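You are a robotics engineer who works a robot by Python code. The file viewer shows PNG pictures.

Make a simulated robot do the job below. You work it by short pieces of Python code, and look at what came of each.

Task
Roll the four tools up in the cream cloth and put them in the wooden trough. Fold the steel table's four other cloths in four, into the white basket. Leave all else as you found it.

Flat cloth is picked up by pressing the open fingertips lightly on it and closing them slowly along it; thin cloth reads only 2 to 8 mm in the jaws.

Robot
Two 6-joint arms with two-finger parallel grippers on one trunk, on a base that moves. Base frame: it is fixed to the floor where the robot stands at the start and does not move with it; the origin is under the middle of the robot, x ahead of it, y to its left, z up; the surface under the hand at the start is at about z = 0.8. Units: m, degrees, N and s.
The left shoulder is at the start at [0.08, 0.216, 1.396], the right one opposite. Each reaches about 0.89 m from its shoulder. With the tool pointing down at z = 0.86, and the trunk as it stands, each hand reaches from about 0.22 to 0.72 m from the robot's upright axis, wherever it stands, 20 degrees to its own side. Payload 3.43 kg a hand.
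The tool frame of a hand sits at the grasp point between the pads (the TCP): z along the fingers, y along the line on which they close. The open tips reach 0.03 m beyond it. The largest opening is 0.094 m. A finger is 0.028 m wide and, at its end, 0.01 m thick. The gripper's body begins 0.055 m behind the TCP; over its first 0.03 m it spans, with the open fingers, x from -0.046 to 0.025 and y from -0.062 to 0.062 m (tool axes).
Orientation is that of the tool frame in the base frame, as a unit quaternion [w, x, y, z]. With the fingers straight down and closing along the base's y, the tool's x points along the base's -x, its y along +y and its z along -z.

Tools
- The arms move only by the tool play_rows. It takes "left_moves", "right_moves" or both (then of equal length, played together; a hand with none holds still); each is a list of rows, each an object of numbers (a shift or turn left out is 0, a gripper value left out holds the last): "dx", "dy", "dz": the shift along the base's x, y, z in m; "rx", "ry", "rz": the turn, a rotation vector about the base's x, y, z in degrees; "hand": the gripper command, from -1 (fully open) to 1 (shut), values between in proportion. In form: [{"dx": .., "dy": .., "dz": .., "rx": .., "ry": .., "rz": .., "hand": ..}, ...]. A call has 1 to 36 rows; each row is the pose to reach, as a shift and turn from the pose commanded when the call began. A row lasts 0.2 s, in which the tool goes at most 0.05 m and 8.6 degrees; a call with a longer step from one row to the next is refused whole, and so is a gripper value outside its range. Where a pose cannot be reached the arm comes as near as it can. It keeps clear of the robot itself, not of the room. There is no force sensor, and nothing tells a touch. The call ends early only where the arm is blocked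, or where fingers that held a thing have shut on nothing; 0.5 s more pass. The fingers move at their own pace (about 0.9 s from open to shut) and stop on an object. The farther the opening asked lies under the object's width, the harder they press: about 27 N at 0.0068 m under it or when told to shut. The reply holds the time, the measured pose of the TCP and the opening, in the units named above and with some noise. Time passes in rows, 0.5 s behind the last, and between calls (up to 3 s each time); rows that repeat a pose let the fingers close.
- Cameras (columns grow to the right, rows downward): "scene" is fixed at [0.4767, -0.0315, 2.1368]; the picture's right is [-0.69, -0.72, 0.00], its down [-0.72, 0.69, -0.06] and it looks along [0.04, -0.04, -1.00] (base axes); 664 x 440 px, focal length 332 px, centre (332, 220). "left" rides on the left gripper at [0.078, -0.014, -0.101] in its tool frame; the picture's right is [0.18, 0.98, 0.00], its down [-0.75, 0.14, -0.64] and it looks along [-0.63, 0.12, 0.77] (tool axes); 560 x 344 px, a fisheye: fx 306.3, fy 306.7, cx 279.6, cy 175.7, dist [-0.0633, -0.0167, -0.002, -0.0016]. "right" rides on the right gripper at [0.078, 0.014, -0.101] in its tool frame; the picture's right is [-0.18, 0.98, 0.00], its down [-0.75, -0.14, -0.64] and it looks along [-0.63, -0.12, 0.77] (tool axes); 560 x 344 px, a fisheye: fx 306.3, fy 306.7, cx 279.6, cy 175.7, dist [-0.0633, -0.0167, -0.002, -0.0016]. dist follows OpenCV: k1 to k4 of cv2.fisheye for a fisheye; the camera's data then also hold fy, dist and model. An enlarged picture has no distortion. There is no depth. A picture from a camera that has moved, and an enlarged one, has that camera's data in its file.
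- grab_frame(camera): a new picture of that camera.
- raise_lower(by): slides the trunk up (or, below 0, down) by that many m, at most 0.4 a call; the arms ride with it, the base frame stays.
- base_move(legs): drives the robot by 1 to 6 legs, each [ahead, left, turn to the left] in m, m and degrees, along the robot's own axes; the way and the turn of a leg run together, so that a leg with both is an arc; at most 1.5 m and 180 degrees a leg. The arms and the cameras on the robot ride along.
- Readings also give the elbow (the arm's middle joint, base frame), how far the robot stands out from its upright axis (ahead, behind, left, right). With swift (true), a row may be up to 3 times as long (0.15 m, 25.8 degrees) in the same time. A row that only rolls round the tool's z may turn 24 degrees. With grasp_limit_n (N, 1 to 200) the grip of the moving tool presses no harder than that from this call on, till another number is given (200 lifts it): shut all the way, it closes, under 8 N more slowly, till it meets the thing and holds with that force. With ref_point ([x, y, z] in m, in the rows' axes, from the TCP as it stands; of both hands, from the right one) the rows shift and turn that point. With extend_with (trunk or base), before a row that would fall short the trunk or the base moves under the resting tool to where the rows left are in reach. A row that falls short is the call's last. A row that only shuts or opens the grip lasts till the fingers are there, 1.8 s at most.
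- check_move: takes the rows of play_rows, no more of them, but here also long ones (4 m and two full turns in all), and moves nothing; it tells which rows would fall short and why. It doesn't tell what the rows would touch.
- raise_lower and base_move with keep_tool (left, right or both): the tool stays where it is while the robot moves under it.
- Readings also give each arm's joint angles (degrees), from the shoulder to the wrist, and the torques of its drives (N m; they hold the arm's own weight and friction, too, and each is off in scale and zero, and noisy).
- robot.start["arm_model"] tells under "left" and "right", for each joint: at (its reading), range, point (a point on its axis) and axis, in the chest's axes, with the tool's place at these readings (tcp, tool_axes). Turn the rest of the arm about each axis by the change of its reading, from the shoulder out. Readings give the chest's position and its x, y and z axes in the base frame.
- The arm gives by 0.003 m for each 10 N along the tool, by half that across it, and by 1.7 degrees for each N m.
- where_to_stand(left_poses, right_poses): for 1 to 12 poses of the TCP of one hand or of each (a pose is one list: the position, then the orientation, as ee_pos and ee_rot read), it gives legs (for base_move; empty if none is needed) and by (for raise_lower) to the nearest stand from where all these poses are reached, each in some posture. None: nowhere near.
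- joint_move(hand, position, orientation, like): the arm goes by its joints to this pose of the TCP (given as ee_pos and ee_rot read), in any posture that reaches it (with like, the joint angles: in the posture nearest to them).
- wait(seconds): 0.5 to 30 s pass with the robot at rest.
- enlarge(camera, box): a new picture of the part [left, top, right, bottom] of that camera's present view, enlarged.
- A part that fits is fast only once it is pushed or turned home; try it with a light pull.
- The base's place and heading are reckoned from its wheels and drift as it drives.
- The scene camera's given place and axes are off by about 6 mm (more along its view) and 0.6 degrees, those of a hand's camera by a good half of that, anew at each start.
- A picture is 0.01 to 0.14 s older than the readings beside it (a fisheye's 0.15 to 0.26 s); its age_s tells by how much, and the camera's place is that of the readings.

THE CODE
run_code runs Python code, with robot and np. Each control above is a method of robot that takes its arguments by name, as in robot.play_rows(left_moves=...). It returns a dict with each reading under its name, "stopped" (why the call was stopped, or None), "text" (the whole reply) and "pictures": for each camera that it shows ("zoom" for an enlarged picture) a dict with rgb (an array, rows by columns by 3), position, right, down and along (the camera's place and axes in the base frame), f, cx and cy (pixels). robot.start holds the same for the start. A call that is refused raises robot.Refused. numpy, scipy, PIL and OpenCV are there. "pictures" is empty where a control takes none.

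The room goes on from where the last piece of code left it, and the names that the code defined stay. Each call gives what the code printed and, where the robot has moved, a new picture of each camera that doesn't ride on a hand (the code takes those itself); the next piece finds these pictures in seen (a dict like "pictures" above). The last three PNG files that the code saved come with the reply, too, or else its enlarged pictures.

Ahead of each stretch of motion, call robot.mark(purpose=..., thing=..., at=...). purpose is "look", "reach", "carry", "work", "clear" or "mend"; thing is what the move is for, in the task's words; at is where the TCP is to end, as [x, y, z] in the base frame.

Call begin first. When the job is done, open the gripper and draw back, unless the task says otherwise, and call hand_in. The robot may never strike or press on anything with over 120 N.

Request:
begin()

```text
The code runs in /workdir/runs/start0.
clock: 0.0
left_ee_pos: [0.3658, 0.3515, 0.9206]
left_ee_rot: [0.0, 0.0, 1.0, 0.0]
left_grip_width: 0.094
left_joint angles: [25.4, -4.1, 0.0, 117.9, 0.0, -113.8, -25.4]
left_joint torques: [-0.41, 7.76, -0.12, 7.02, -0.07, -0.05, -0.01]
left_elbow: [0.09, 0.22, 1.032]
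right_ee_pos: [0.5622, -0.0678, 0.9706]
right_ee_rot: [0.0, 0.0, 1.0, 0.0]
right_grip_width: 0.094
right_joint angles: [-17.0, 26.8, 0.0, 85.6, 0.0, -112.4, 17.0]
right_joint torques: [1.4, 17.24, 0.77, 8.18, -0.03, -0.1, -0.09]
right_elbow: [0.268, -0.158, 1.089]
trunk travel left (down, up): [-0.727, 0.113]
robot x, y, heading: [0.0018, -0.0007, 0.2]
stands out: [0.61, 0.33, 0.41, 0.3]
chest position: [0.0003, 0.0001, 1.3958]
chest axes: [[1.0, 0.0, -0.0002], [0.0, 1.0, -0.0001], [0.0002, 0.0001, 1.0]]
at 0 s; pictures: scene
```

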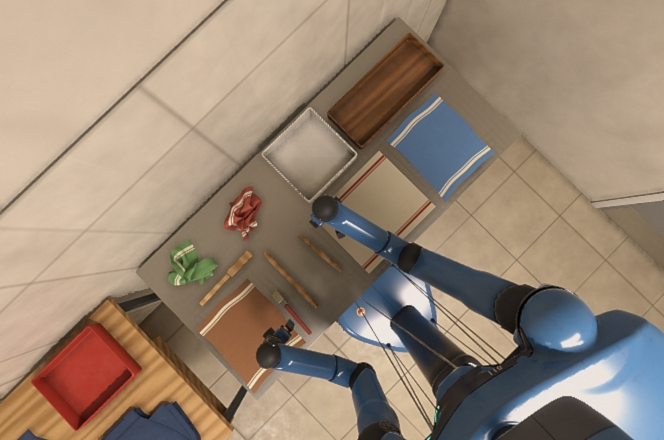

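```python
import pprint
print(robot.start.keys())
pprint.pprint(robot.start['arm_model'])
print({k:(v if k!='rgb' else v.shape) for k,v in robot.start['pictures']['scene'].items()})
r=robot.enlarge(camera='scene',box=[130,170,360,410])
print({k:(v if k!='rgb' else v.shape) for k,v in r['pictures']['zoom'].items()})
r=robot.enlarge(camera='scene',box=[250,10,530,290])
```

```text
dict_keys(['stopped', 'text', 'clock', 'left_ee_pos', 'left_ee_rot', 'left_grip_width', 'left_joint angles', 'left_joint torques', 'left_elbow', 'right_ee_pos', 'right_ee_rot', 'right_grip_width', 'right_joint angles', 'right_joint torques', 'right_elbow', 'trunk travel left (down, up)', 'robot x, y, heading', 'stands out', 'chest position', 'chest axes', 'pictures', 'arm_model'])
{'left': {'at': [25.43, -4.15, 0.0, 117.9, 0.0, -113.76, -25.43],
          'axis': [[-0.0002, -0.0001, 1.0],
                   [0.4295, -0.9031, 0.0],
                   [0.0, 0.0, 0.0],
                   [0.4295, -0.9031, 0.0],
                   [-0.8265, -0.3931, -0.403],
                   [0.4295, -0.9031, 0.0],
                   [-0.0001, -0.0001, 1.0]],
          'point': [[0.0797, 0.2155, 0.1021],
                    [0.0797, 0.2156, 0.0002],
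                    [0.0726, 0.2122, -0.1082],
                    [0.0894, 0.2202, -0.3639],
                    [0.1869, 0.2665, -0.3568],
                    [0.3654, 0.3514, -0.2698],
                    [0.3654, 0.3514, -0.3398]],
          'range': [[-107.0, 107.0],
                    [-66.0, 124.0],
                    [0.0, 0.0],
                    [2.0, 147.0],
                    [-164.0, 164.0],
                    [-115.0, 115.0],
                    [-172.0, 172.0]],
          'slides': [False, False, False, False, False, False, False],
          'tcp': [0.3654, 0.3514, -0.4748],
          'tool_axes': [[-1.0, -0.0001, -0.0001],
                        [-0.0001, 1.0, 0.0001],
                        [0.0001, 0.0001, -1.0]]},
 'right': {'at': [-17.04, 26.82, 0.0, 85.57, 0.0, -112.41, 17.04],
           'axis': [[0.0002, 0.0001, -1.0],
                    [0.293, -0.9561, 0.0],
                    [0.0, 0.0, 0.0],
                    [0.293, -0.9561, 0.0],
                    [0.884, 0.2709, 0.3811],
                    [0.2931, -0.9561, -0.0001],
                    [-0.0002, 0.0, -1.0]],
           'point': [[0.0797, -0.2157, 0.1021],
                     [0.0797, -0.2157, 0.0002],
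                     [0.1266, -0.2013, -0.0968],
                     [0.2677, -0.1581, -0.3065],
                     [0.371, -0.1264, -0.302],
                     [0.5619, -0.0679, -0.2197],
                     [0.5619, -0.0679, -0.2897]],
           'range': [[-107.0, 107.0],
                     [-66.0, 124.0],
                     [0.0, 0.0],
                     [2.0, 147.0],
                     [-164.0, 164.0],
                     [-115.0, 115.0],
                     [-172.0, 172.0]],
           'slides': [False, False, False, False, False, False, False],
           'tcp': [0.5618, -0.0679, -0.4247],
           'tool_axes': [[-1.0, 0.0, 0.0002],
                         [0.0, 1.0, 0.0],
                         [-0.0002, 0.0, -1.0]]}}
{'position': array([ 0.4767, -0.0315,  2.1368]), 'right': array([-0.6948, -0.7192,  0.    ]), 'down': array([-0.7178,  0.6935, -0.0618]), 'along': array([ 0.0444, -0.0429, -0.9981]), 'f': 332.4, 'cx': 332.0, 'cy': 220.0, 'age_s': 0.03, 'rgb': (440, 664, 3)}
{'position': array([ 0.4767, -0.0315,  2.1368]), 'right': array([-0.6948, -0.7192,  0.    ]), 'down': array([-0.7178,  0.6935, -0.0618]), 'along': array([ 0.0444, -0.0429, -0.9981]), 'f': 609.3, 'cx': 491.5, 'cy': 91.7, 'age_s': 0.03, 'rgb': (440, 664, 3)}
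at 0 s; pictures: 002_zoom.png, 003_zoom.png
```

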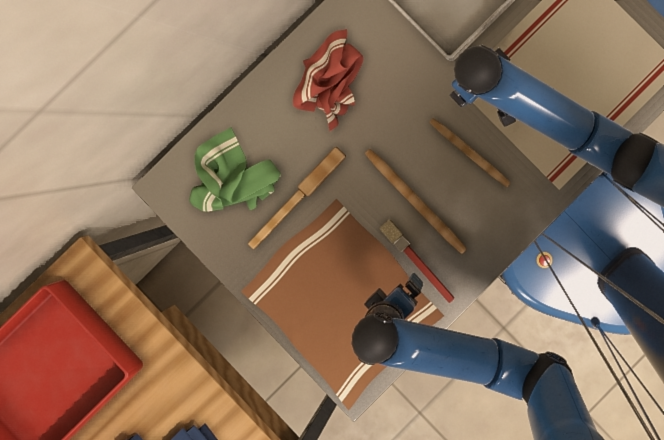

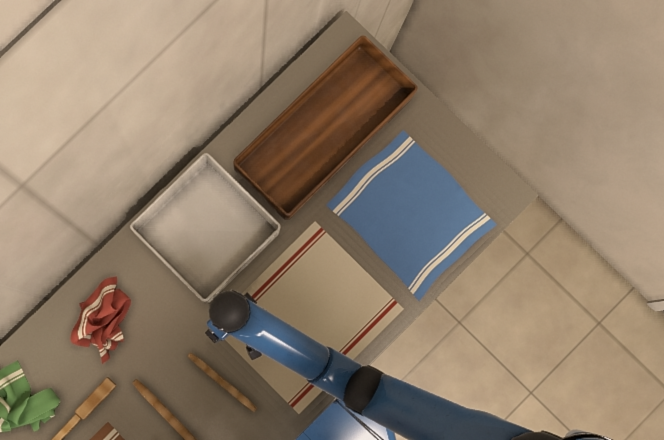

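```python
import cv2, numpy as np
from PIL import Image
from scipy.spatial.transform import Rotation as Rot
def proj(p,P):
    P=np.asarray(P,float); d=P-p['position']
    x=d@p['right']; y=d@p['down']; z=d@p['along']
    if 'dist' in p and p.get('dist') is not None and p.get('model','fisheye')!='pinhole':
        r=np.hypot(x,y); th=np.arctan2(r,z); k=p['dist']
        td=th*(1+k[0]*th**2+k[1]*th**4+k[2]*th**6+k[3]*th**8)
        s=td/np.maximum(r,1e-9)
        u=p['f']*x*s+p['cx']; v=p.get('fy',p['f'])*y*s+p['cy']
        bad=th>1.35
        return np.stack([np.where(bad,-1e4,u),np.where(bad,-1e4,v)],-1)
    return np.stack([p['f']*x/z+p['cx'],p['f']*y/z+p['cy']],-1)
def ray(p,u,v):
    a=(u-p['cx'])/p['f']; b=(v-p['cy'])/p.get('fy',p['f'])
    if 'dist' in p and p.get('dist') is not None:
        td=np.hypot(a,b); th=td; k=p['dist']
        for _ in range(30):
            th=td/(1+k[0]*th**2+k[1]*th**4+k[2]*th**6+k[3]*th**8)
        s=np.tan(th)/max(td,1e-9); a*=s; b*=s
    d=a*p['right']+b*p['down']+p['along']
    return d/np.linalg.norm(d)
def onz(p,u,v,z=0.8):
    d=ray(p,u,v); return p['position']+d*(z-p['position'][2])/d[2]
def ortho(p,x0,x1,y0,y1,z=0.8,res=0.001,grid=0.05,name=None):
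    # picture: up=+x, left=+y
    xs=np.arange(x1,x0,-res); ys=np.arange(y1,y0,-res)
    X,Y=np.meshgrid(xs,ys,indexing='ij')
    uv=proj(p,np.stack([X,Y,np.full_like(X,z)],-1)).astype(np.float32)
    im=cv2.remap(p['rgb'],uv[...,0]-0.5*0,uv[...,1]-0.5*0,cv2.INTER_CUBIC)
    raw=im.copy()
    if grid:
        ov=im.copy()
        for x in np.arange(np.ceil(x0/grid)*grid,x1,grid):
            r=int(round((x1-x)/res)); cv2.line(ov,(0,r),(im.shape[1],r),(255,255,255),1)
        for y in np.arange(np.ceil(y0/grid)*grid,y1,grid):
            c=int(round((y1-y)/res)); cv2.line(ov,(c,0),(c,im.shape[0]),(255,255,255),1)
        im=cv2.addWeighted(im,0.8,ov,0.2,0)
        for x in np.arange(np.ceil(x0/grid)*grid,x1,grid):
            r=int(round((x1-x)/res)); cv2.putText(im,'%.2f'%x,(2,r-2),0,0.38,(255,255,0),1)
        for y in np.arange(np.ceil(y0/grid)*grid,y1,grid):
            c=int(round((y1-y)/res)); cv2.putText(im,'%.2f'%y,(c-14,11),0,0.36,(0,255,255),1)
    if name: Image.fromarray(im).save(name)
    return raw
S0=robot.start['pictures']['scene']
ortho(S0,0.0,1.1,-1.0,1.0,res=0.0015,grid=0.1,name='o.png');
```

```text
at 0 s; pictures: o.png
```

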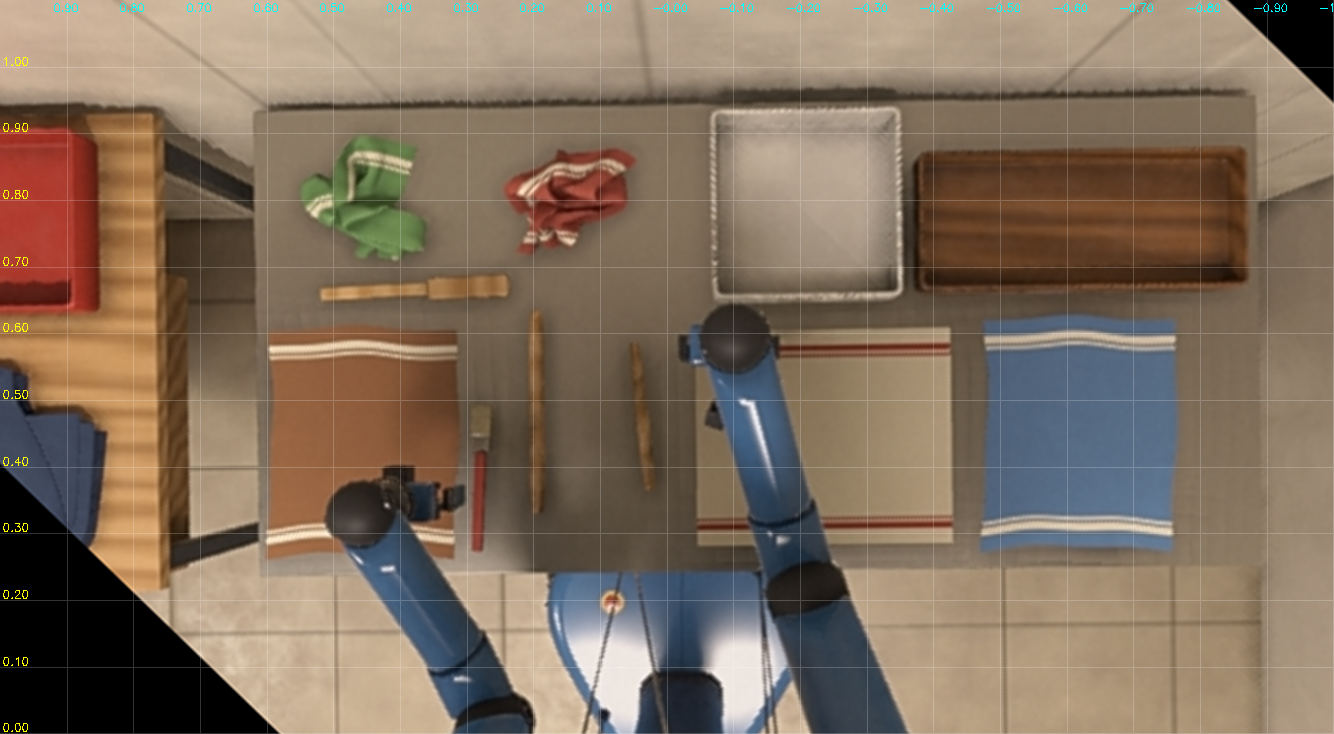

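```python
def zoomat(cam,x0,x1,y0,y1,z=0.8,base=None):
    b=base if base is not None else S0
    uv=proj(b,[[x,y,z] for x in (x0,x1) for y in (y0,y1)])
    l,t=uv.min(0); r,bt=uv.max(0)
    H,W=b['rgb'].shape[:2]
    box=[int(max(0,l)),int(max(0,t)),int(min(W,r+1)),int(min(H,bt+1))]
    return robot.enlarge(camera=cam,box=box)['pictures']['zoom']
def mosaic(x0,x1,y0,y1,z=0.8,res=0.001,tile=0.25,grid=0.05,name='m.png'):
    xs=np.arange(x1,x0,-res); ys=np.arange(y1,y0,-res)
    X,Y=np.meshgrid(xs,ys,indexing='ij'); P=np.stack([X,Y,np.full_like(X,z)],-1)
    out=np.zeros(X.shape+(3,),np.uint8)
    nx=int(np.ceil((x1-x0)/tile-1e-6)); ny=int(np.ceil((y1-y0)/tile-1e-6))
    for i in range(nx):
        for j in range(ny):
            r0,r1=len(xs)*i//nx,len(xs)*(i+1)//nx; c0,c1=len(ys)*j//ny,len(ys)*(j+1)//ny
            p=zoomat('scene',xs[r1-1]-.005,xs[r0]+.005,ys[c1-1]-.005,ys[c0]+.005,z)
            uv=proj(p,P[r0:r1,c0:c1]).astype(np.float32)
            out[r0:r1,c0:c1]=cv2.remap(p['rgb'],uv[...,0]-0.5,uv[...,1]-0.5,cv2.INTER_CUBIC)
    im=out.copy()
    if grid:
        ov=im.copy()
        for x in np.arange(np.ceil(x0/grid-1e-6)*grid,x1,grid):
            r=int(round((x1-x)/res)); cv2.line(ov,(0,r),(im.shape[1],r),(255,255,255),1)
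        for y in np.arange(np.ceil(y0/grid-1e-6)*grid,y1,grid):
            c=int(round((y1-y)/res)); cv2.line(ov,(c,0),(c,im.shape[0]),(255,255,255),1)
        im=cv2.addWeighted(im,0.8,ov,0.2,0)
        for x in np.arange(np.ceil(x0/grid-1e-6)*grid,x1,grid):
            r=int(round((x1-x)/res)); cv2.putText(im,'%.2f'%x,(2,r-2),0,0.38,(255,255,0),1)
        for y in np.arange(np.ceil(y0/grid-1e-6)*grid,y1,grid):
            c=int(round((y1-y)/res)); cv2.putText(im,'%.2f'%y,(c-14,11),0,0.36,(0,255,255),1)
    if name: Image.fromarray(im).save(name)
    return out
def gf(cam,name=None):
    p=robot.grab_frame(camera=cam)['pictures'][cam]
    if name: Image.fromarray(p['rgb']).resize((p['rgb'].shape[1]*2,p['rgb'].shape[0]*2),Image.BICUBIC).save(name)
    return p
M0=mosaic(0.2,0.97,-0.1,0.66,res=0.0007,name='m0.png')
L0=gf('left','l.png'); R0=gf('right','r.png')
print({k:(v if k!='rgb' else v.shape) for k,v in L0.items()})
```

```text
{'position': array([0.2885, 0.3382, 1.0219]), 'right': array([-0.1839,  0.983 ,  0.0012]), 'down': array([0.7541, 0.1403, 0.6416]), 'along': array([ 0.6305,  0.119 , -0.767 ]), 'f': 306.3, 'cx': 279.6, 'cy': 175.7, 'fy': 306.7, 'dist': array([-0.0633, -0.0167, -0.002 , -0.0016]), 'model': 'fisheye', 'age_s': 0.227, 'rgb': (344, 560, 3)}
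at 0 s; pictures: m0.png, l.png, r.png
```

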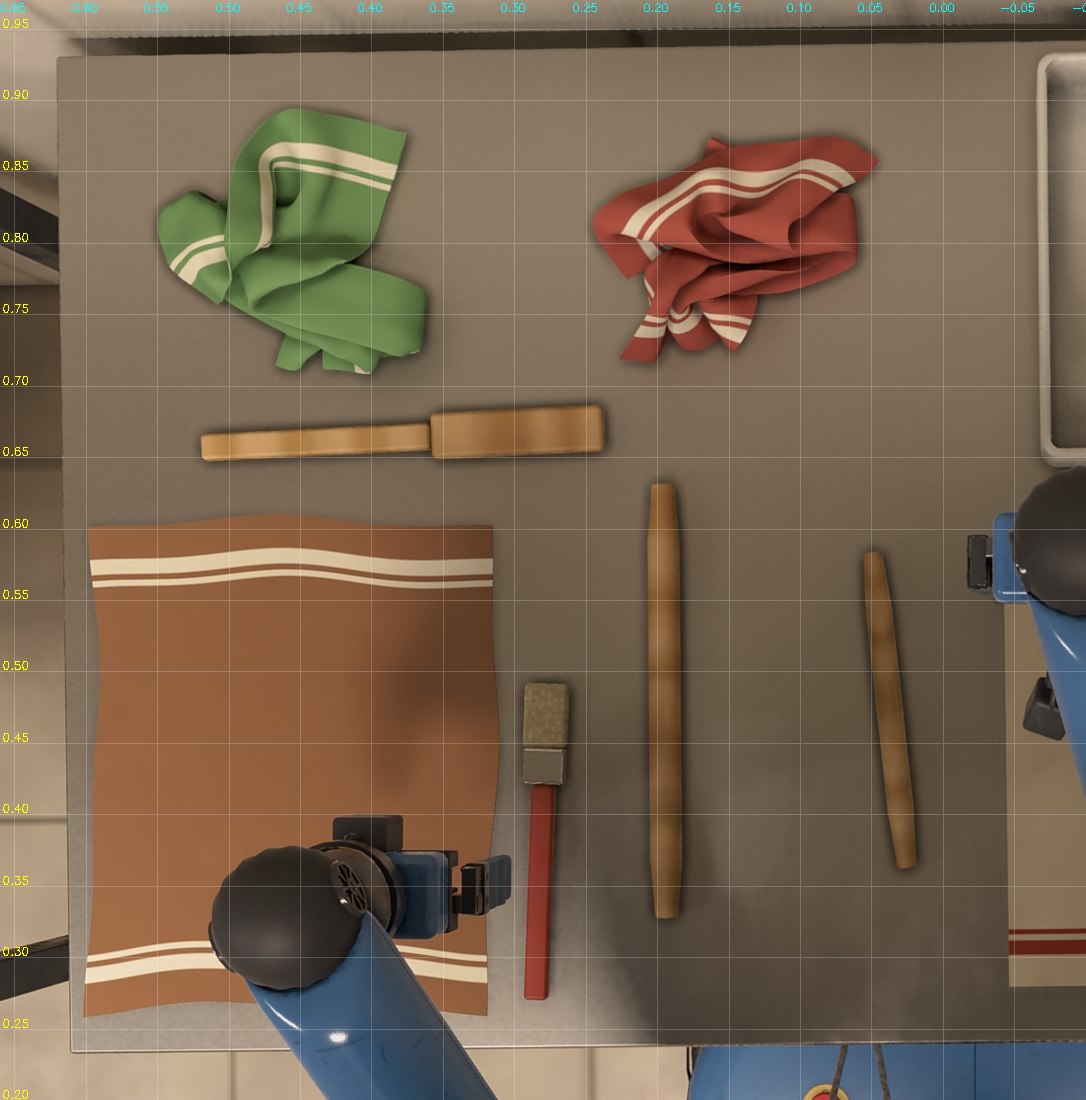

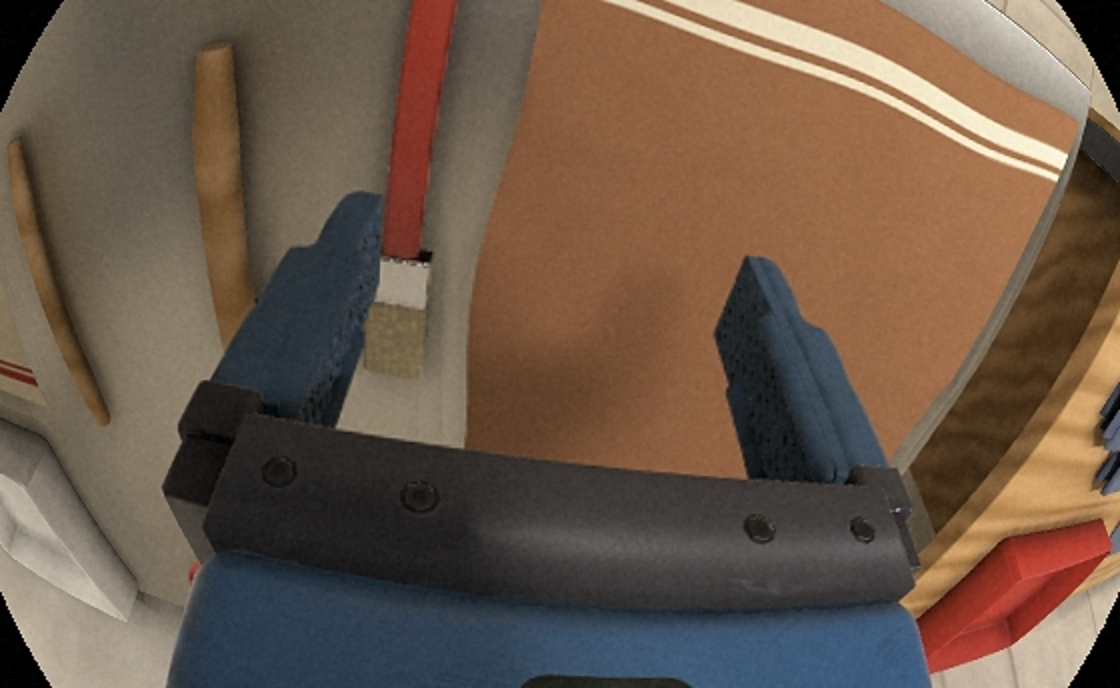

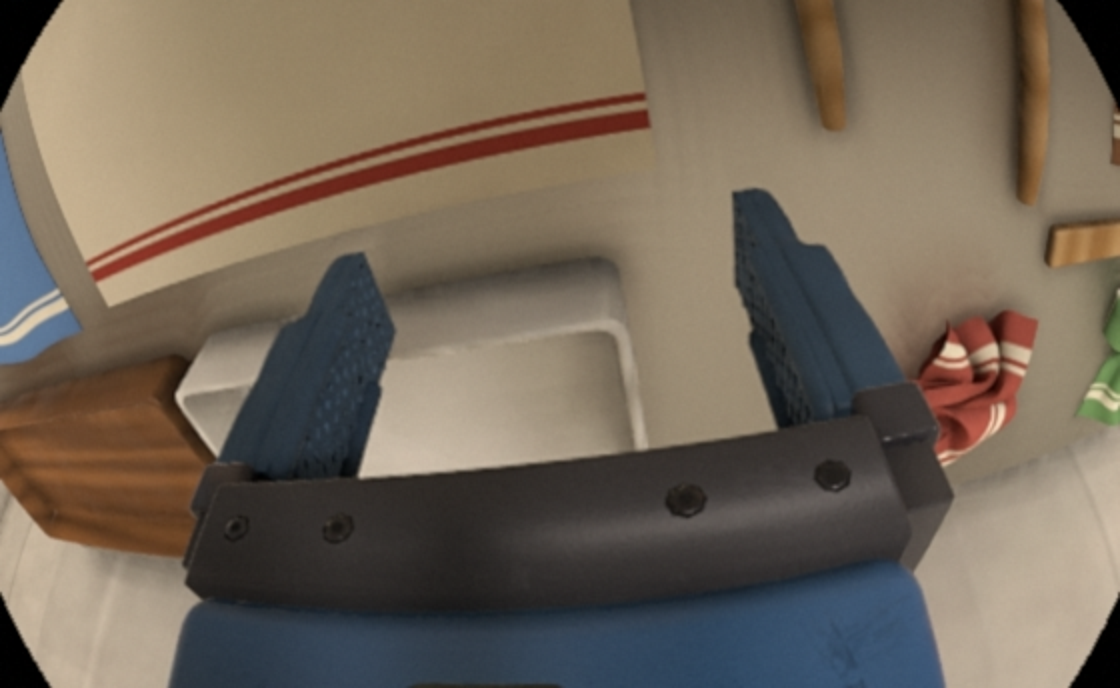

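```python
M1=mosaic(0.2,0.97,-0.92,0.0,res=0.0008,name='m1.png')
ortho(L0,0.2,0.7,-0.05,0.65,res=0.0007,name='l.png');
ortho(R0,0.4,0.9,-0.55,0.3,res=0.0007,name='r.png');
```

```text
at 0 s; pictures: m1.png, l.png, r.png
```

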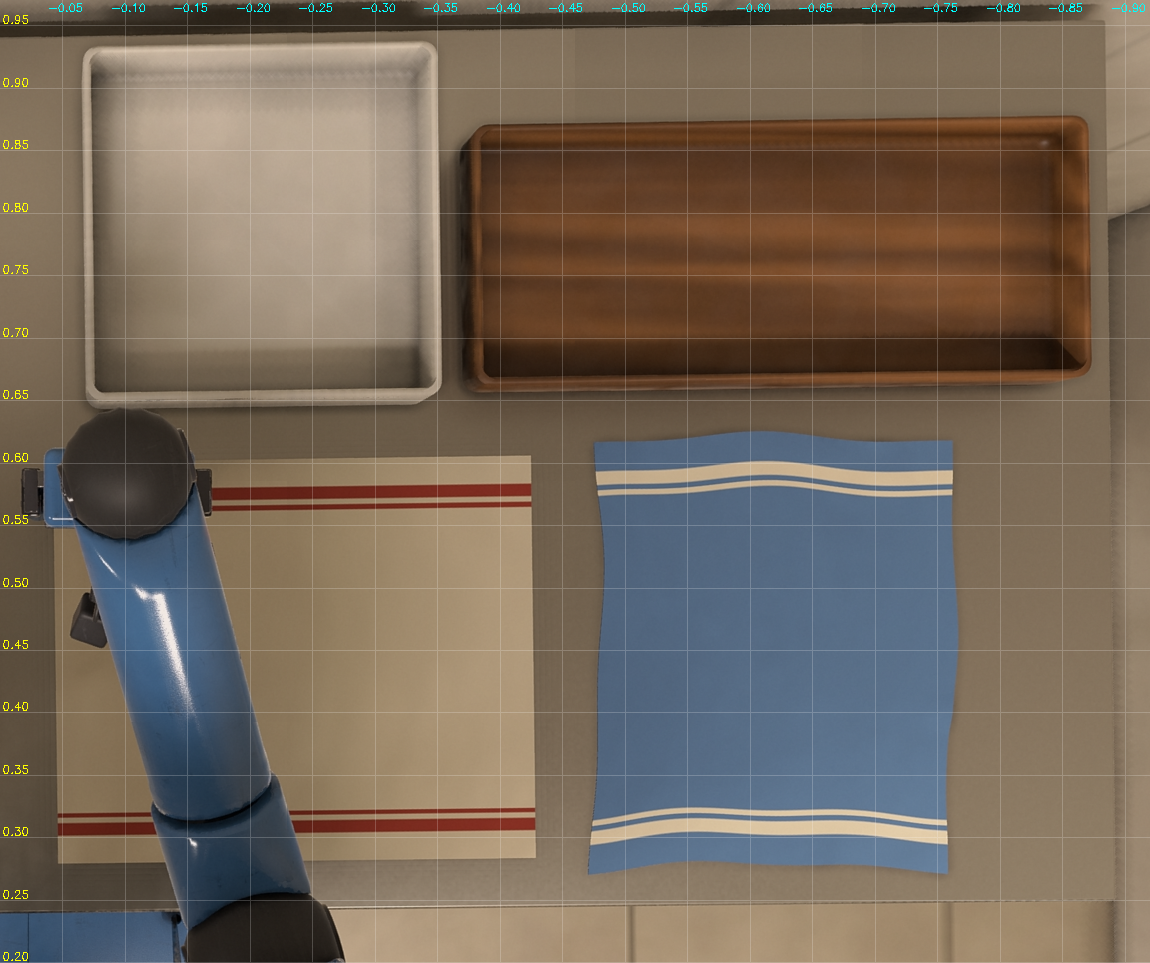

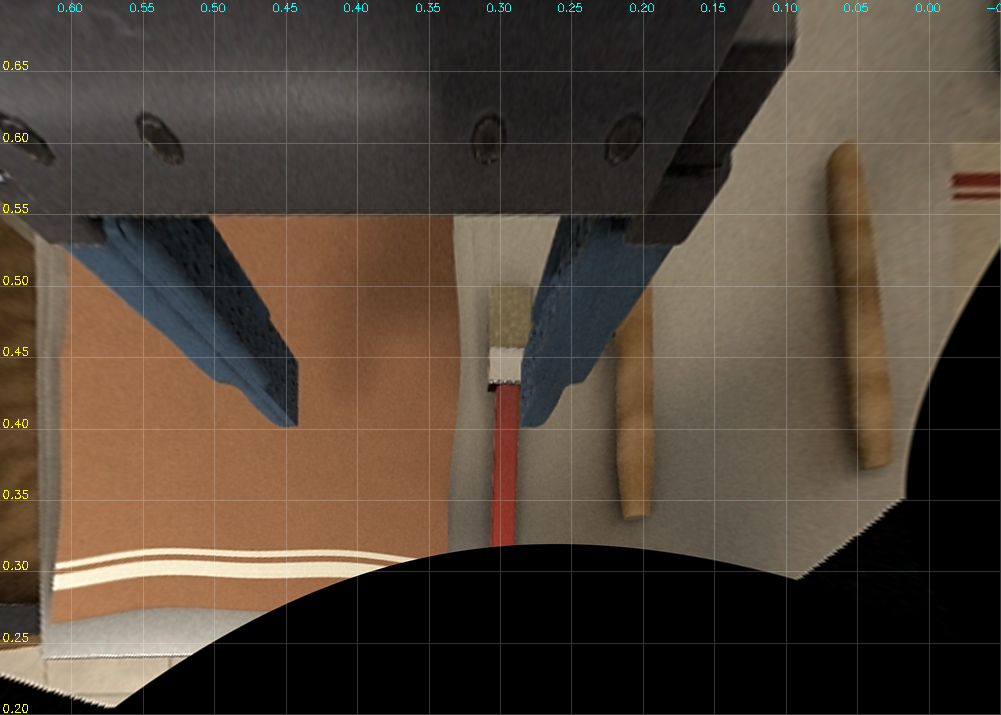

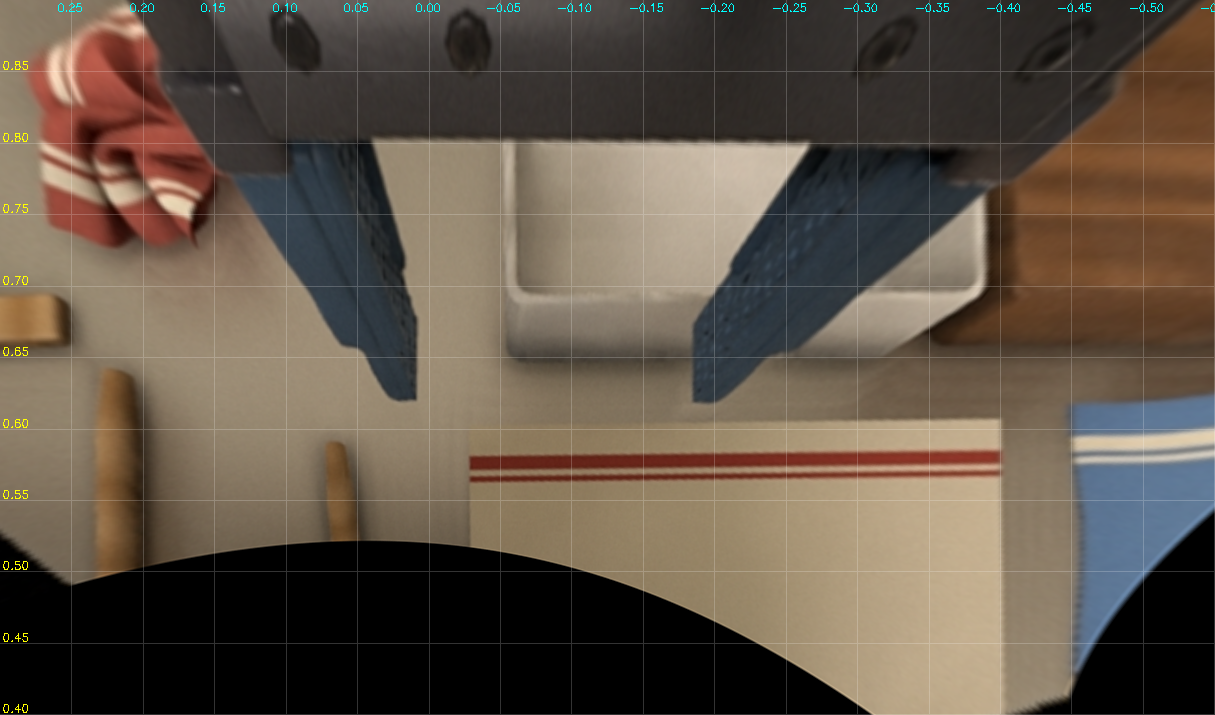

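```python
def patch(cam,base,c,half=0.03,res=0.0002,z=0.8):
    p=zoomat(cam,c[0]-half,c[0]+half,c[1]-half,c[1]+half,z,base)
    n=int(round(2*half/res)); xs=c[0]+half-(np.arange(n)+.5)*res; ys=c[1]+half-(np.arange(n)+.5)*res
    X,Y=np.meshgrid(xs,ys,indexing='ij')
    uv=proj(p,np.stack([X,Y,np.full_like(X,z)],-1)).astype(np.float32)
    im=cv2.remap(p['rgb'],uv[...,0]-.5,uv[...,1]-.5,cv2.INTER_CUBIC)
    return im,p
def sheet(items,name,cols=4,half=0.03,res=0.0002):
    ims=[]
    for cam,base,c in items:
        im,p=patch(cam,base,c,half,res); im=im.copy(); n=im.shape[0]
        for k in np.arange(-half+0.01,half-1e-6,0.01):
            q=int(round((half-k)/res)); 
            for k2 in np.arange(-half+0.01,half-1e-6,0.01):
                cv2.circle(im,(q,int(round((half-k2)/res))),2 if abs(k)+abs(k2)<1e-6 else 1,(0,255,255),-1)
        cv2.putText(im,'%s %.3f %.3f'%(cam,c[0],c[1]),(3,14),0,0.5,(255,255,0),1)
        ims.append(im)
    while len(ims)%cols: ims.append(np.zeros_like(ims[0]))
    Image.fromarray(np.vstack([np.hstack(ims[i:i+cols]) for i in range(0,len(ims),cols)])).save(name)
sheet([('scene',S0,(0.27,0.60)),('left',L0,(0.27,0.60)),('scene',S0,(0.45,0.28)),('left',L0,(0.46,0.30)),
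       ('scene',S0,(0.59,-0.42)),('right',R0,(0.59,-0.40)),('scene',S0,(0.60,-0.48)),('right',R0,(0.60,-0.45)),
       ('left',L0,(0.58,-0.02)),('right',R0,(0.58,-0.03)),('scene',S0,(0.58,0.05)),('left',L0,(0.59,0.06)),
       ('right',R0,(0.58,0.06)),('scene',S0,(0.62,0.2)),('right',R0,(0.63,0.22)),('scene',S0,(0.56,-0.04))],'s.png')
```

```text
at 0 s; pictures: s.png
```

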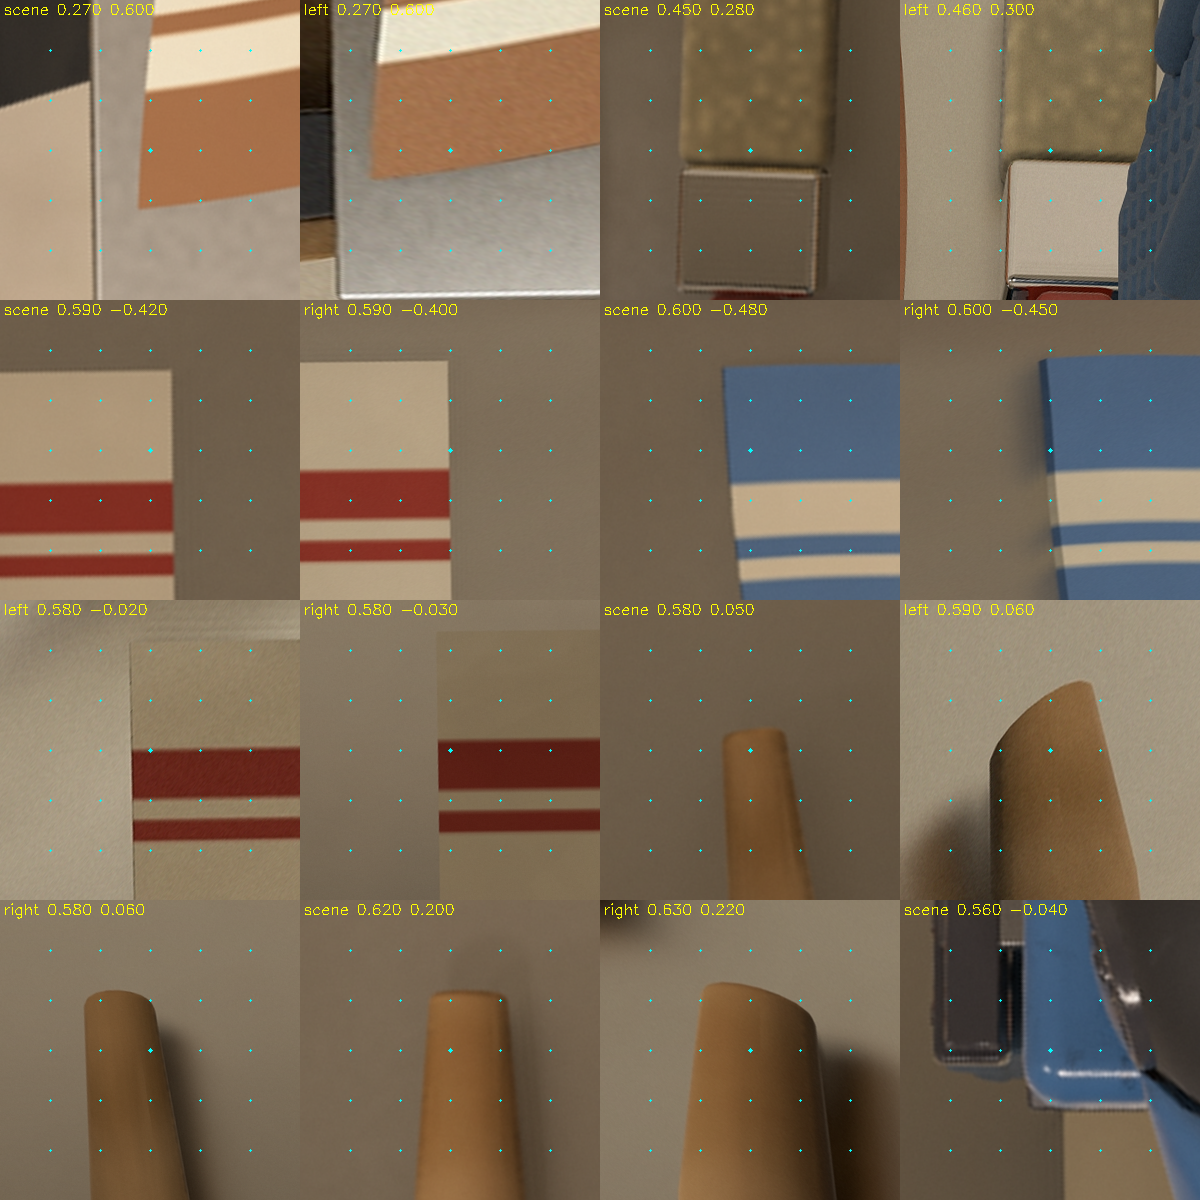

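```python
from scipy.optimize import least_squares
def adj(p,d):
    # d: 3 shift (camera axes), 3 rotvec (camera axes)
    A=np.stack([p['right'],p['down'],p['along']],1)
    q=dict(p); q['position']=p['position']+A@d[:3]
    B=A@Rot.from_rotvec(d[3:]).as_matrix()
    q['right'],q['down'],q['along']=B.T
    return q
def camray(p,xy,z=0.8):
    d=np.array([xy[0],xy[1],z])-p['position']; d/=np.linalg.norm(d)
    return np.stack([p['right'],p['down'],p['along']])@d
obs=[ # name, height above table (None free), sigma, list
 ('A',0.002,[('scene',S0,(0.2582,0.6024)),('left',L0,(0.2642,0.6158))],0.0007),
 ('A2',0.002,[('scene',S0,(0.2814,0.6008)),('left',L0,(0.287,0.6146))],0.0007),
 ('B',0.0,[('scene',S0,(0.2336,0.611)),('left',L0,(0.2406,0.622))],0.001),
 ('C',0.0015,[('scene',S0,(0.606,-0.4242)),('right',R0,(0.6078,-0.3996))],0.0005),
 ('D',0.002,[('scene',S0,(0.6166,-0.4746)),('right',R0,(0.6178,-0.4478))],0.001),
 ('E',0.0015,[('scene',S0,(0.5796,-0.0422)),('left',L0,(0.5798,-0.0164)),('right',R0,(0.5818,-0.0276))],0.0007),
 ('F',None,[('scene',S0,(0.446,0.2936)),('left',L0,(0.4578,0.3076))],0.0007),
 ('G',None,[('scene',S0,(0.583,0.049)),('left',L0,(0.595,0.062)),('right',R0,(0.589,0.066))],0.0015),
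 ('H',None,[('scene',S0,(0.6312,0.1962)),('right',R0,(0.639,0.218))],0.0015)]
idx={'scene':0,'left':6,'right':12}
def BA(obs,ztprior=(0.8,0.02)):
    def res(v):
        r=[]
        sig=np.r_[[.005,.005,.010],[np.radians(.5)]*3,[.002]*3,[np.radians(.3)]*3,[.002]*3,[np.radians(.3)]*3]
        r+=list(v[:18]/sig); zt=v[18]; r.append((zt-ztprior[0])/ztprior[1])
        for k,(n,h,l,s) in enumerate(obs):
            P=v[19+3*k:22+3*k]
            if h is not None: r.append((P[2]-zt-h)/0.0007)
            for cam,p,xy in l:
                q=adj(p,v[idx[cam]:idx[cam]+6]); c=camray(p,xy)
                d=np.stack([q['right'],q['down'],q['along']],1)@c
                hit=q['position']+d*(P[2]-q['position'][2])/d[2]
                r+=list((hit[:2]-P[:2])/s)
        return np.array(r)
    v0=np.r_[np.zeros(18),0.795,np.concatenate([[*o[2][-1][2],0.8] for o in obs])]
    s=least_squares(res,v0); C=np.linalg.inv(s.jac.T@s.jac)
    return s.x,np.sqrt(np.diag(C)),s
v,sd,s=BA(obs)
np.set_printoptions(precision=4,suppress=True,linewidth=160)
print(v[:18].reshape(3,6),v[18],sd[18],s.cost); print(v[19:].reshape(-1,3)); print(sd[19:].reshape(-1,3))
CAL={c:v[i:i+6].copy() for c,i in idx.items()}; ZT=v[18]
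robot.enlarge(camera='scene',box=[380,0,664,240]); robot.enlarge(camera='scene',box=[300,230,560,440]); robot.enlarge(camera='scene',box=[0,260,280,440]);
```

```text
[[-0.0021  0.0008  0.0013 -0.004  -0.0096  0.0009]
 [-0.0002 -0.0009 -0.0004  0.0019 -0.0012  0.001 ]
 [ 0.0002  0.0008  0.0001 -0.0021 -0.0016  0.0002]] 0.7918157641596408 0.0024311991243508653 2.0424901416598575
[[ 0.2628  0.6225  0.7938]
 [ 0.2861  0.621   0.7939]
 [ 0.2379  0.6319  0.7917]
 [ 0.6121 -0.4098  0.7935]
 [ 0.6225 -0.4597  0.7936]
 [ 0.5859 -0.0273  0.7933]
 [ 0.4521  0.3077  0.8052]
 [ 0.5892  0.0644  0.8023]
 [ 0.6364  0.2101  0.8076]]
[[0.0025 0.004  0.0025]
 [0.0024 0.004  0.0025]
 [0.0026 0.0041 0.0025]
 [0.0028 0.0042 0.0025]
 [0.003  0.0046 0.0025]
 [0.0022 0.0021 0.0024]
 [0.0019 0.002  0.0024]
 [0.0023 0.0022 0.0025]
 [0.0026 0.0027 0.0038]]
at 0 s; pictures: 054_zoom.png, 055_zoom.png, 056_zoom.png
```

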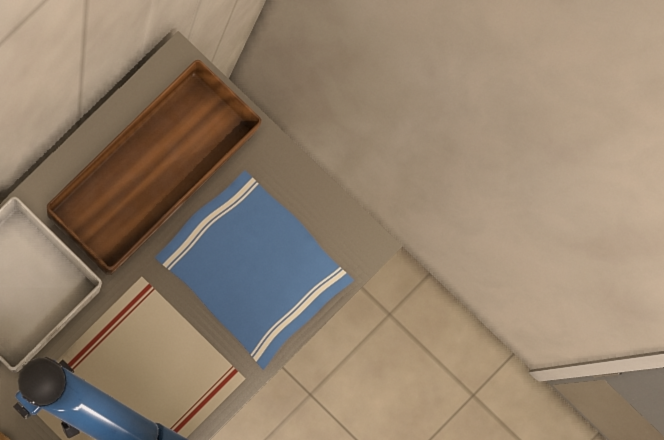

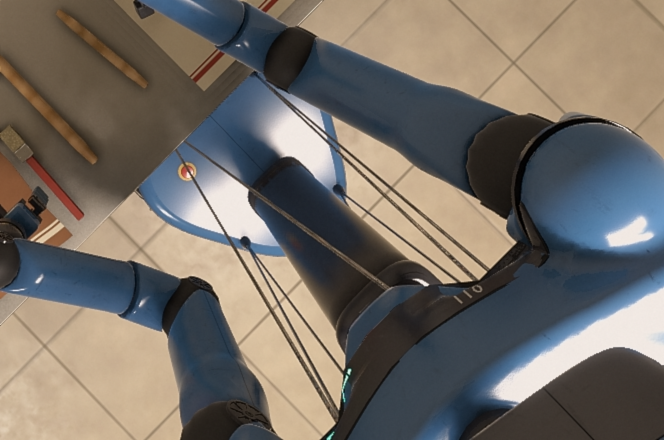

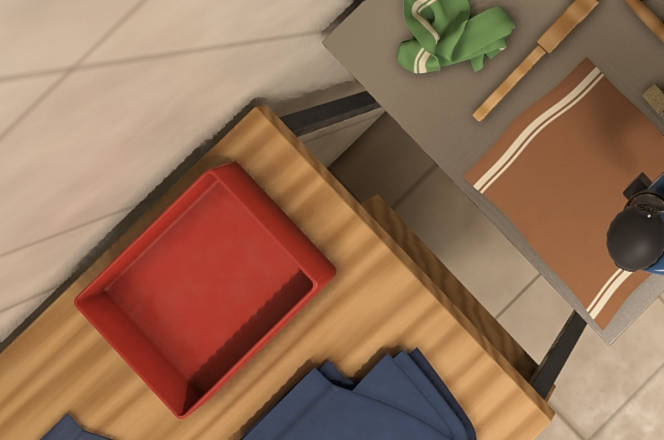

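```python
AM=robot.start['arm_model']
def fk(h,q):
    m=AM[h]; R=np.eye(3); t=np.zeros(3); pts=[]
    for i in range(7):
        a=np.array(m['axis'][i]); p=np.array(m['point'][i]); pts.append(R@p+t)
        if np.linalg.norm(a)<.5: continue
        Ri=Rot.from_rotvec(a/np.linalg.norm(a)*np.radians(q[i]-m['at'][i])).as_matrix()
        t=t+R@(p-Ri@p); R=R@Ri
    return R@np.array(m['tcp'])+t, R@np.array(m['tool_axes']).T, pts
JI=[0,1,3,4,5,6]
def ik(h,P,Rm,chest=(0,0,1.3958),q0=None,lim=False):
    m=AM[h]; q=np.array(m['at'] if q0 is None else q0,float); Pc=np.array(P)-np.array(chest)
    def f(x):
        q[JI]=x; p,R,_=fk(h,q)
        return np.r_[(p-Pc)*100,Rot.from_matrix(R@Rm.T).as_rotvec()*20]
    rg=np.array(m['range'])[JI].astype(float)
    if not lim: rg[4]=[-170,170]; rg[5]=[-400,400]
    s=least_squares(f,np.clip(q[JI],rg[:,0]+.01,rg[:,1]-.01),bounds=(rg[:,0],rg[:,1]),x_scale=30)
    q[JI]=s.x; return q.copy(),np.linalg.norm(s.fun)
RD=np.diag([-1.,1,-1])
def Rz(a): return Rot.from_euler('z',a,degrees=True).as_matrix()
def Ry(a): return Rot.from_euler('y',a,degrees=True).as_matrix()
def Rx(a): return Rot.from_euler('x',a,degrees=True).as_matrix()
for dz in (0.1,0,-0.05,-0.1,-0.15,-0.2):
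  for z in (0.822,0.92):
    out=[]
    for r in (0.15,0.2,0.25,0.3,0.35,0.4,0.45,0.5,0.55,0.6,0.65):
        q,e=ik('left',[0.08+r,0.216,z],RD,chest=(0,0,1.3958+dz))
        out.append('%5.0f'%q[5] if e<0.05 else '    -')
    print('%5.2f %.2f'%(dz,z),' '.join(out))
_enl=robot.enlarge
def zoomat(cam,x0,x1,y0,y1,z=0.8,base=None):
    b=base if base is not None else adj(S0,CAL['scene'])
    uv=proj(b,[[x,y,z] for x in (x0,x1) for y in (y0,y1)])
    l,t=uv.min(0); r,bt=uv.max(0)
    H,W=b['rgb'].shape[:2]
    box=[int(max(0,l)),int(max(0,t)),int(min(W,r+1)),int(min(H,bt+1))]
    return adj(robot.enlarge(camera=cam,box=box)['pictures']['zoom'],CAL[cam])
def gf(cam,name=None):
    p=adj(robot.grab_frame(camera=cam)['pictures'][cam],CAL[cam])
    if name: Image.fromarray(p['rgb'][::-1,::-1]).resize((p['rgb'].shape[1]*2,p['rgb'].shape[0]*2),Image.BICUBIC).save(name)
    return p
M0=mosaic(0.25,0.72,-0.05,0.6,z=0.803,res=0.0005,name='m0.png')
```

```text
0.10 0.82   -72   -75   -77   -78   -77   -75   -70     -     -     -     -
 0.10 0.92   -88   -92   -94   -95   -95   -94   -91   -86   -78     -     -
 0.00 0.82   -89   -92   -95   -96   -96   -94   -91   -87   -78     -     -
 0.00 0.92  -106  -110  -113  -114  -113  -111  -109  -104   -99   -89     -
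-0.05 0.82   -97  -101  -104  -105  -105  -103  -100   -96   -90   -75     -
-0.05 0.92  -117  -121  -123  -123  -122  -120  -117  -113  -107   -99     -
-0.10 0.82  -107  -111  -113  -114  -113  -112  -109  -105   -99   -90     -
-0.10 0.92     -     -  -134  -133  -131  -129  -125  -120  -114  -107   -93
-0.15 0.82     -  -121  -123  -124  -123  -120  -117  -113  -107   -99     -
-0.15 0.92     -     -  -146  -144  -141  -137  -133  -128  -121  -114  -102
-0.20 0.82     -     -  -134  -134  -132  -129  -125  -121  -115  -107   -94
-0.20 0.92     -     -     -  -154  -150  -145  -140  -134  -128  -120  -109
at 0 s; pictures: m0.png
```

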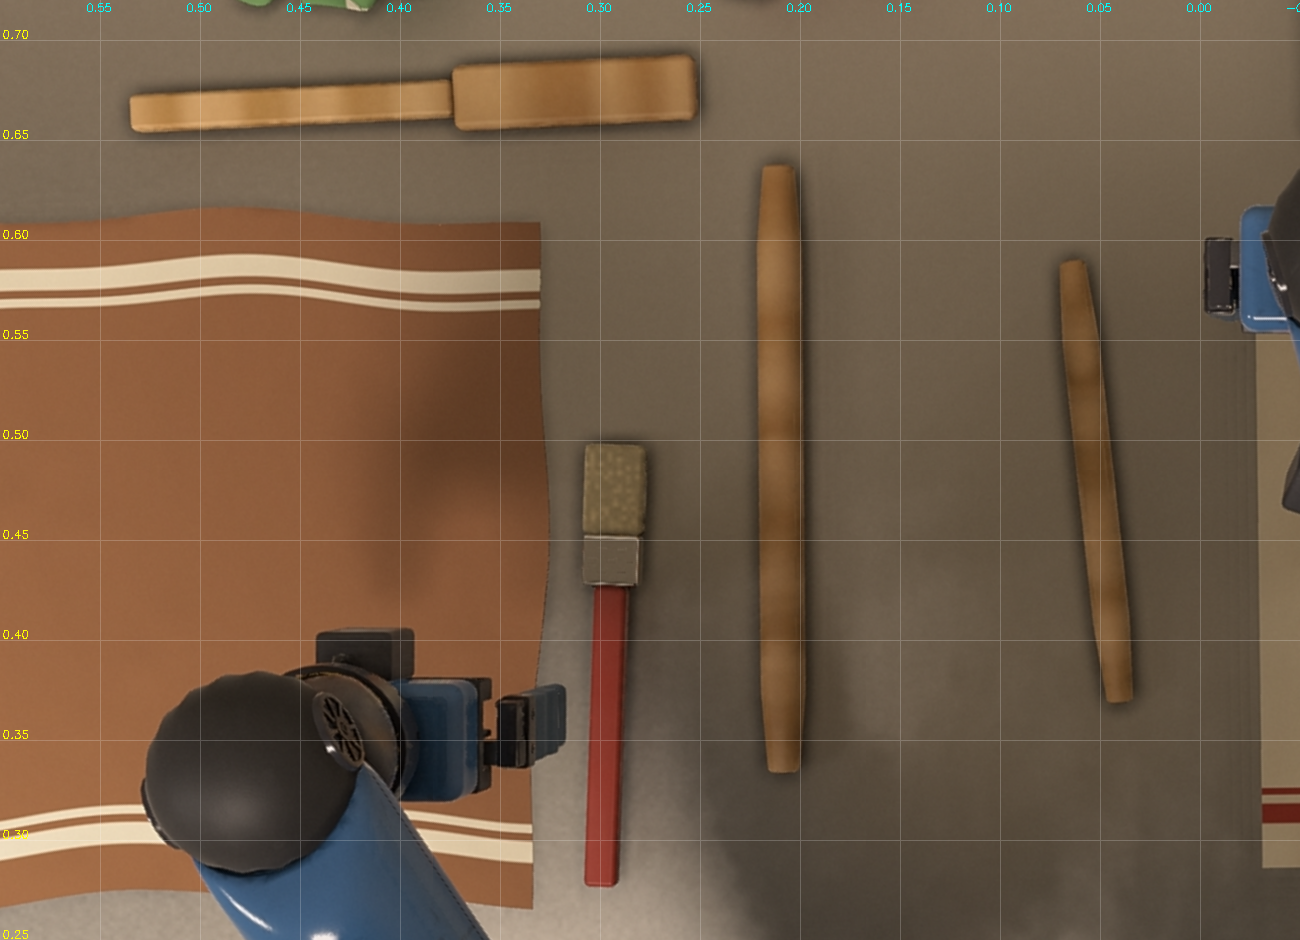

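```python
L0c=adj(L0,CAL['left']); R0c=adj(R0,CAL['right'])
a=zoomat('right',0.62,0.72,0.17,0.32,0.8,R0c)
b=zoomat('left',0.32,0.52,0.26,0.34,0.8,L0c)
c=zoomat('right',0.62,0.72,-0.5,-0.25,0.82,R0c)
for n,p in (('a',a),('b',b),('c',c)): Image.fromarray(p['rgb']).resize((1120,688),Image.BICUBIC).save(n+'.png')
```

```text
at 0 s; pictures: a.png, b.png, c.png
```

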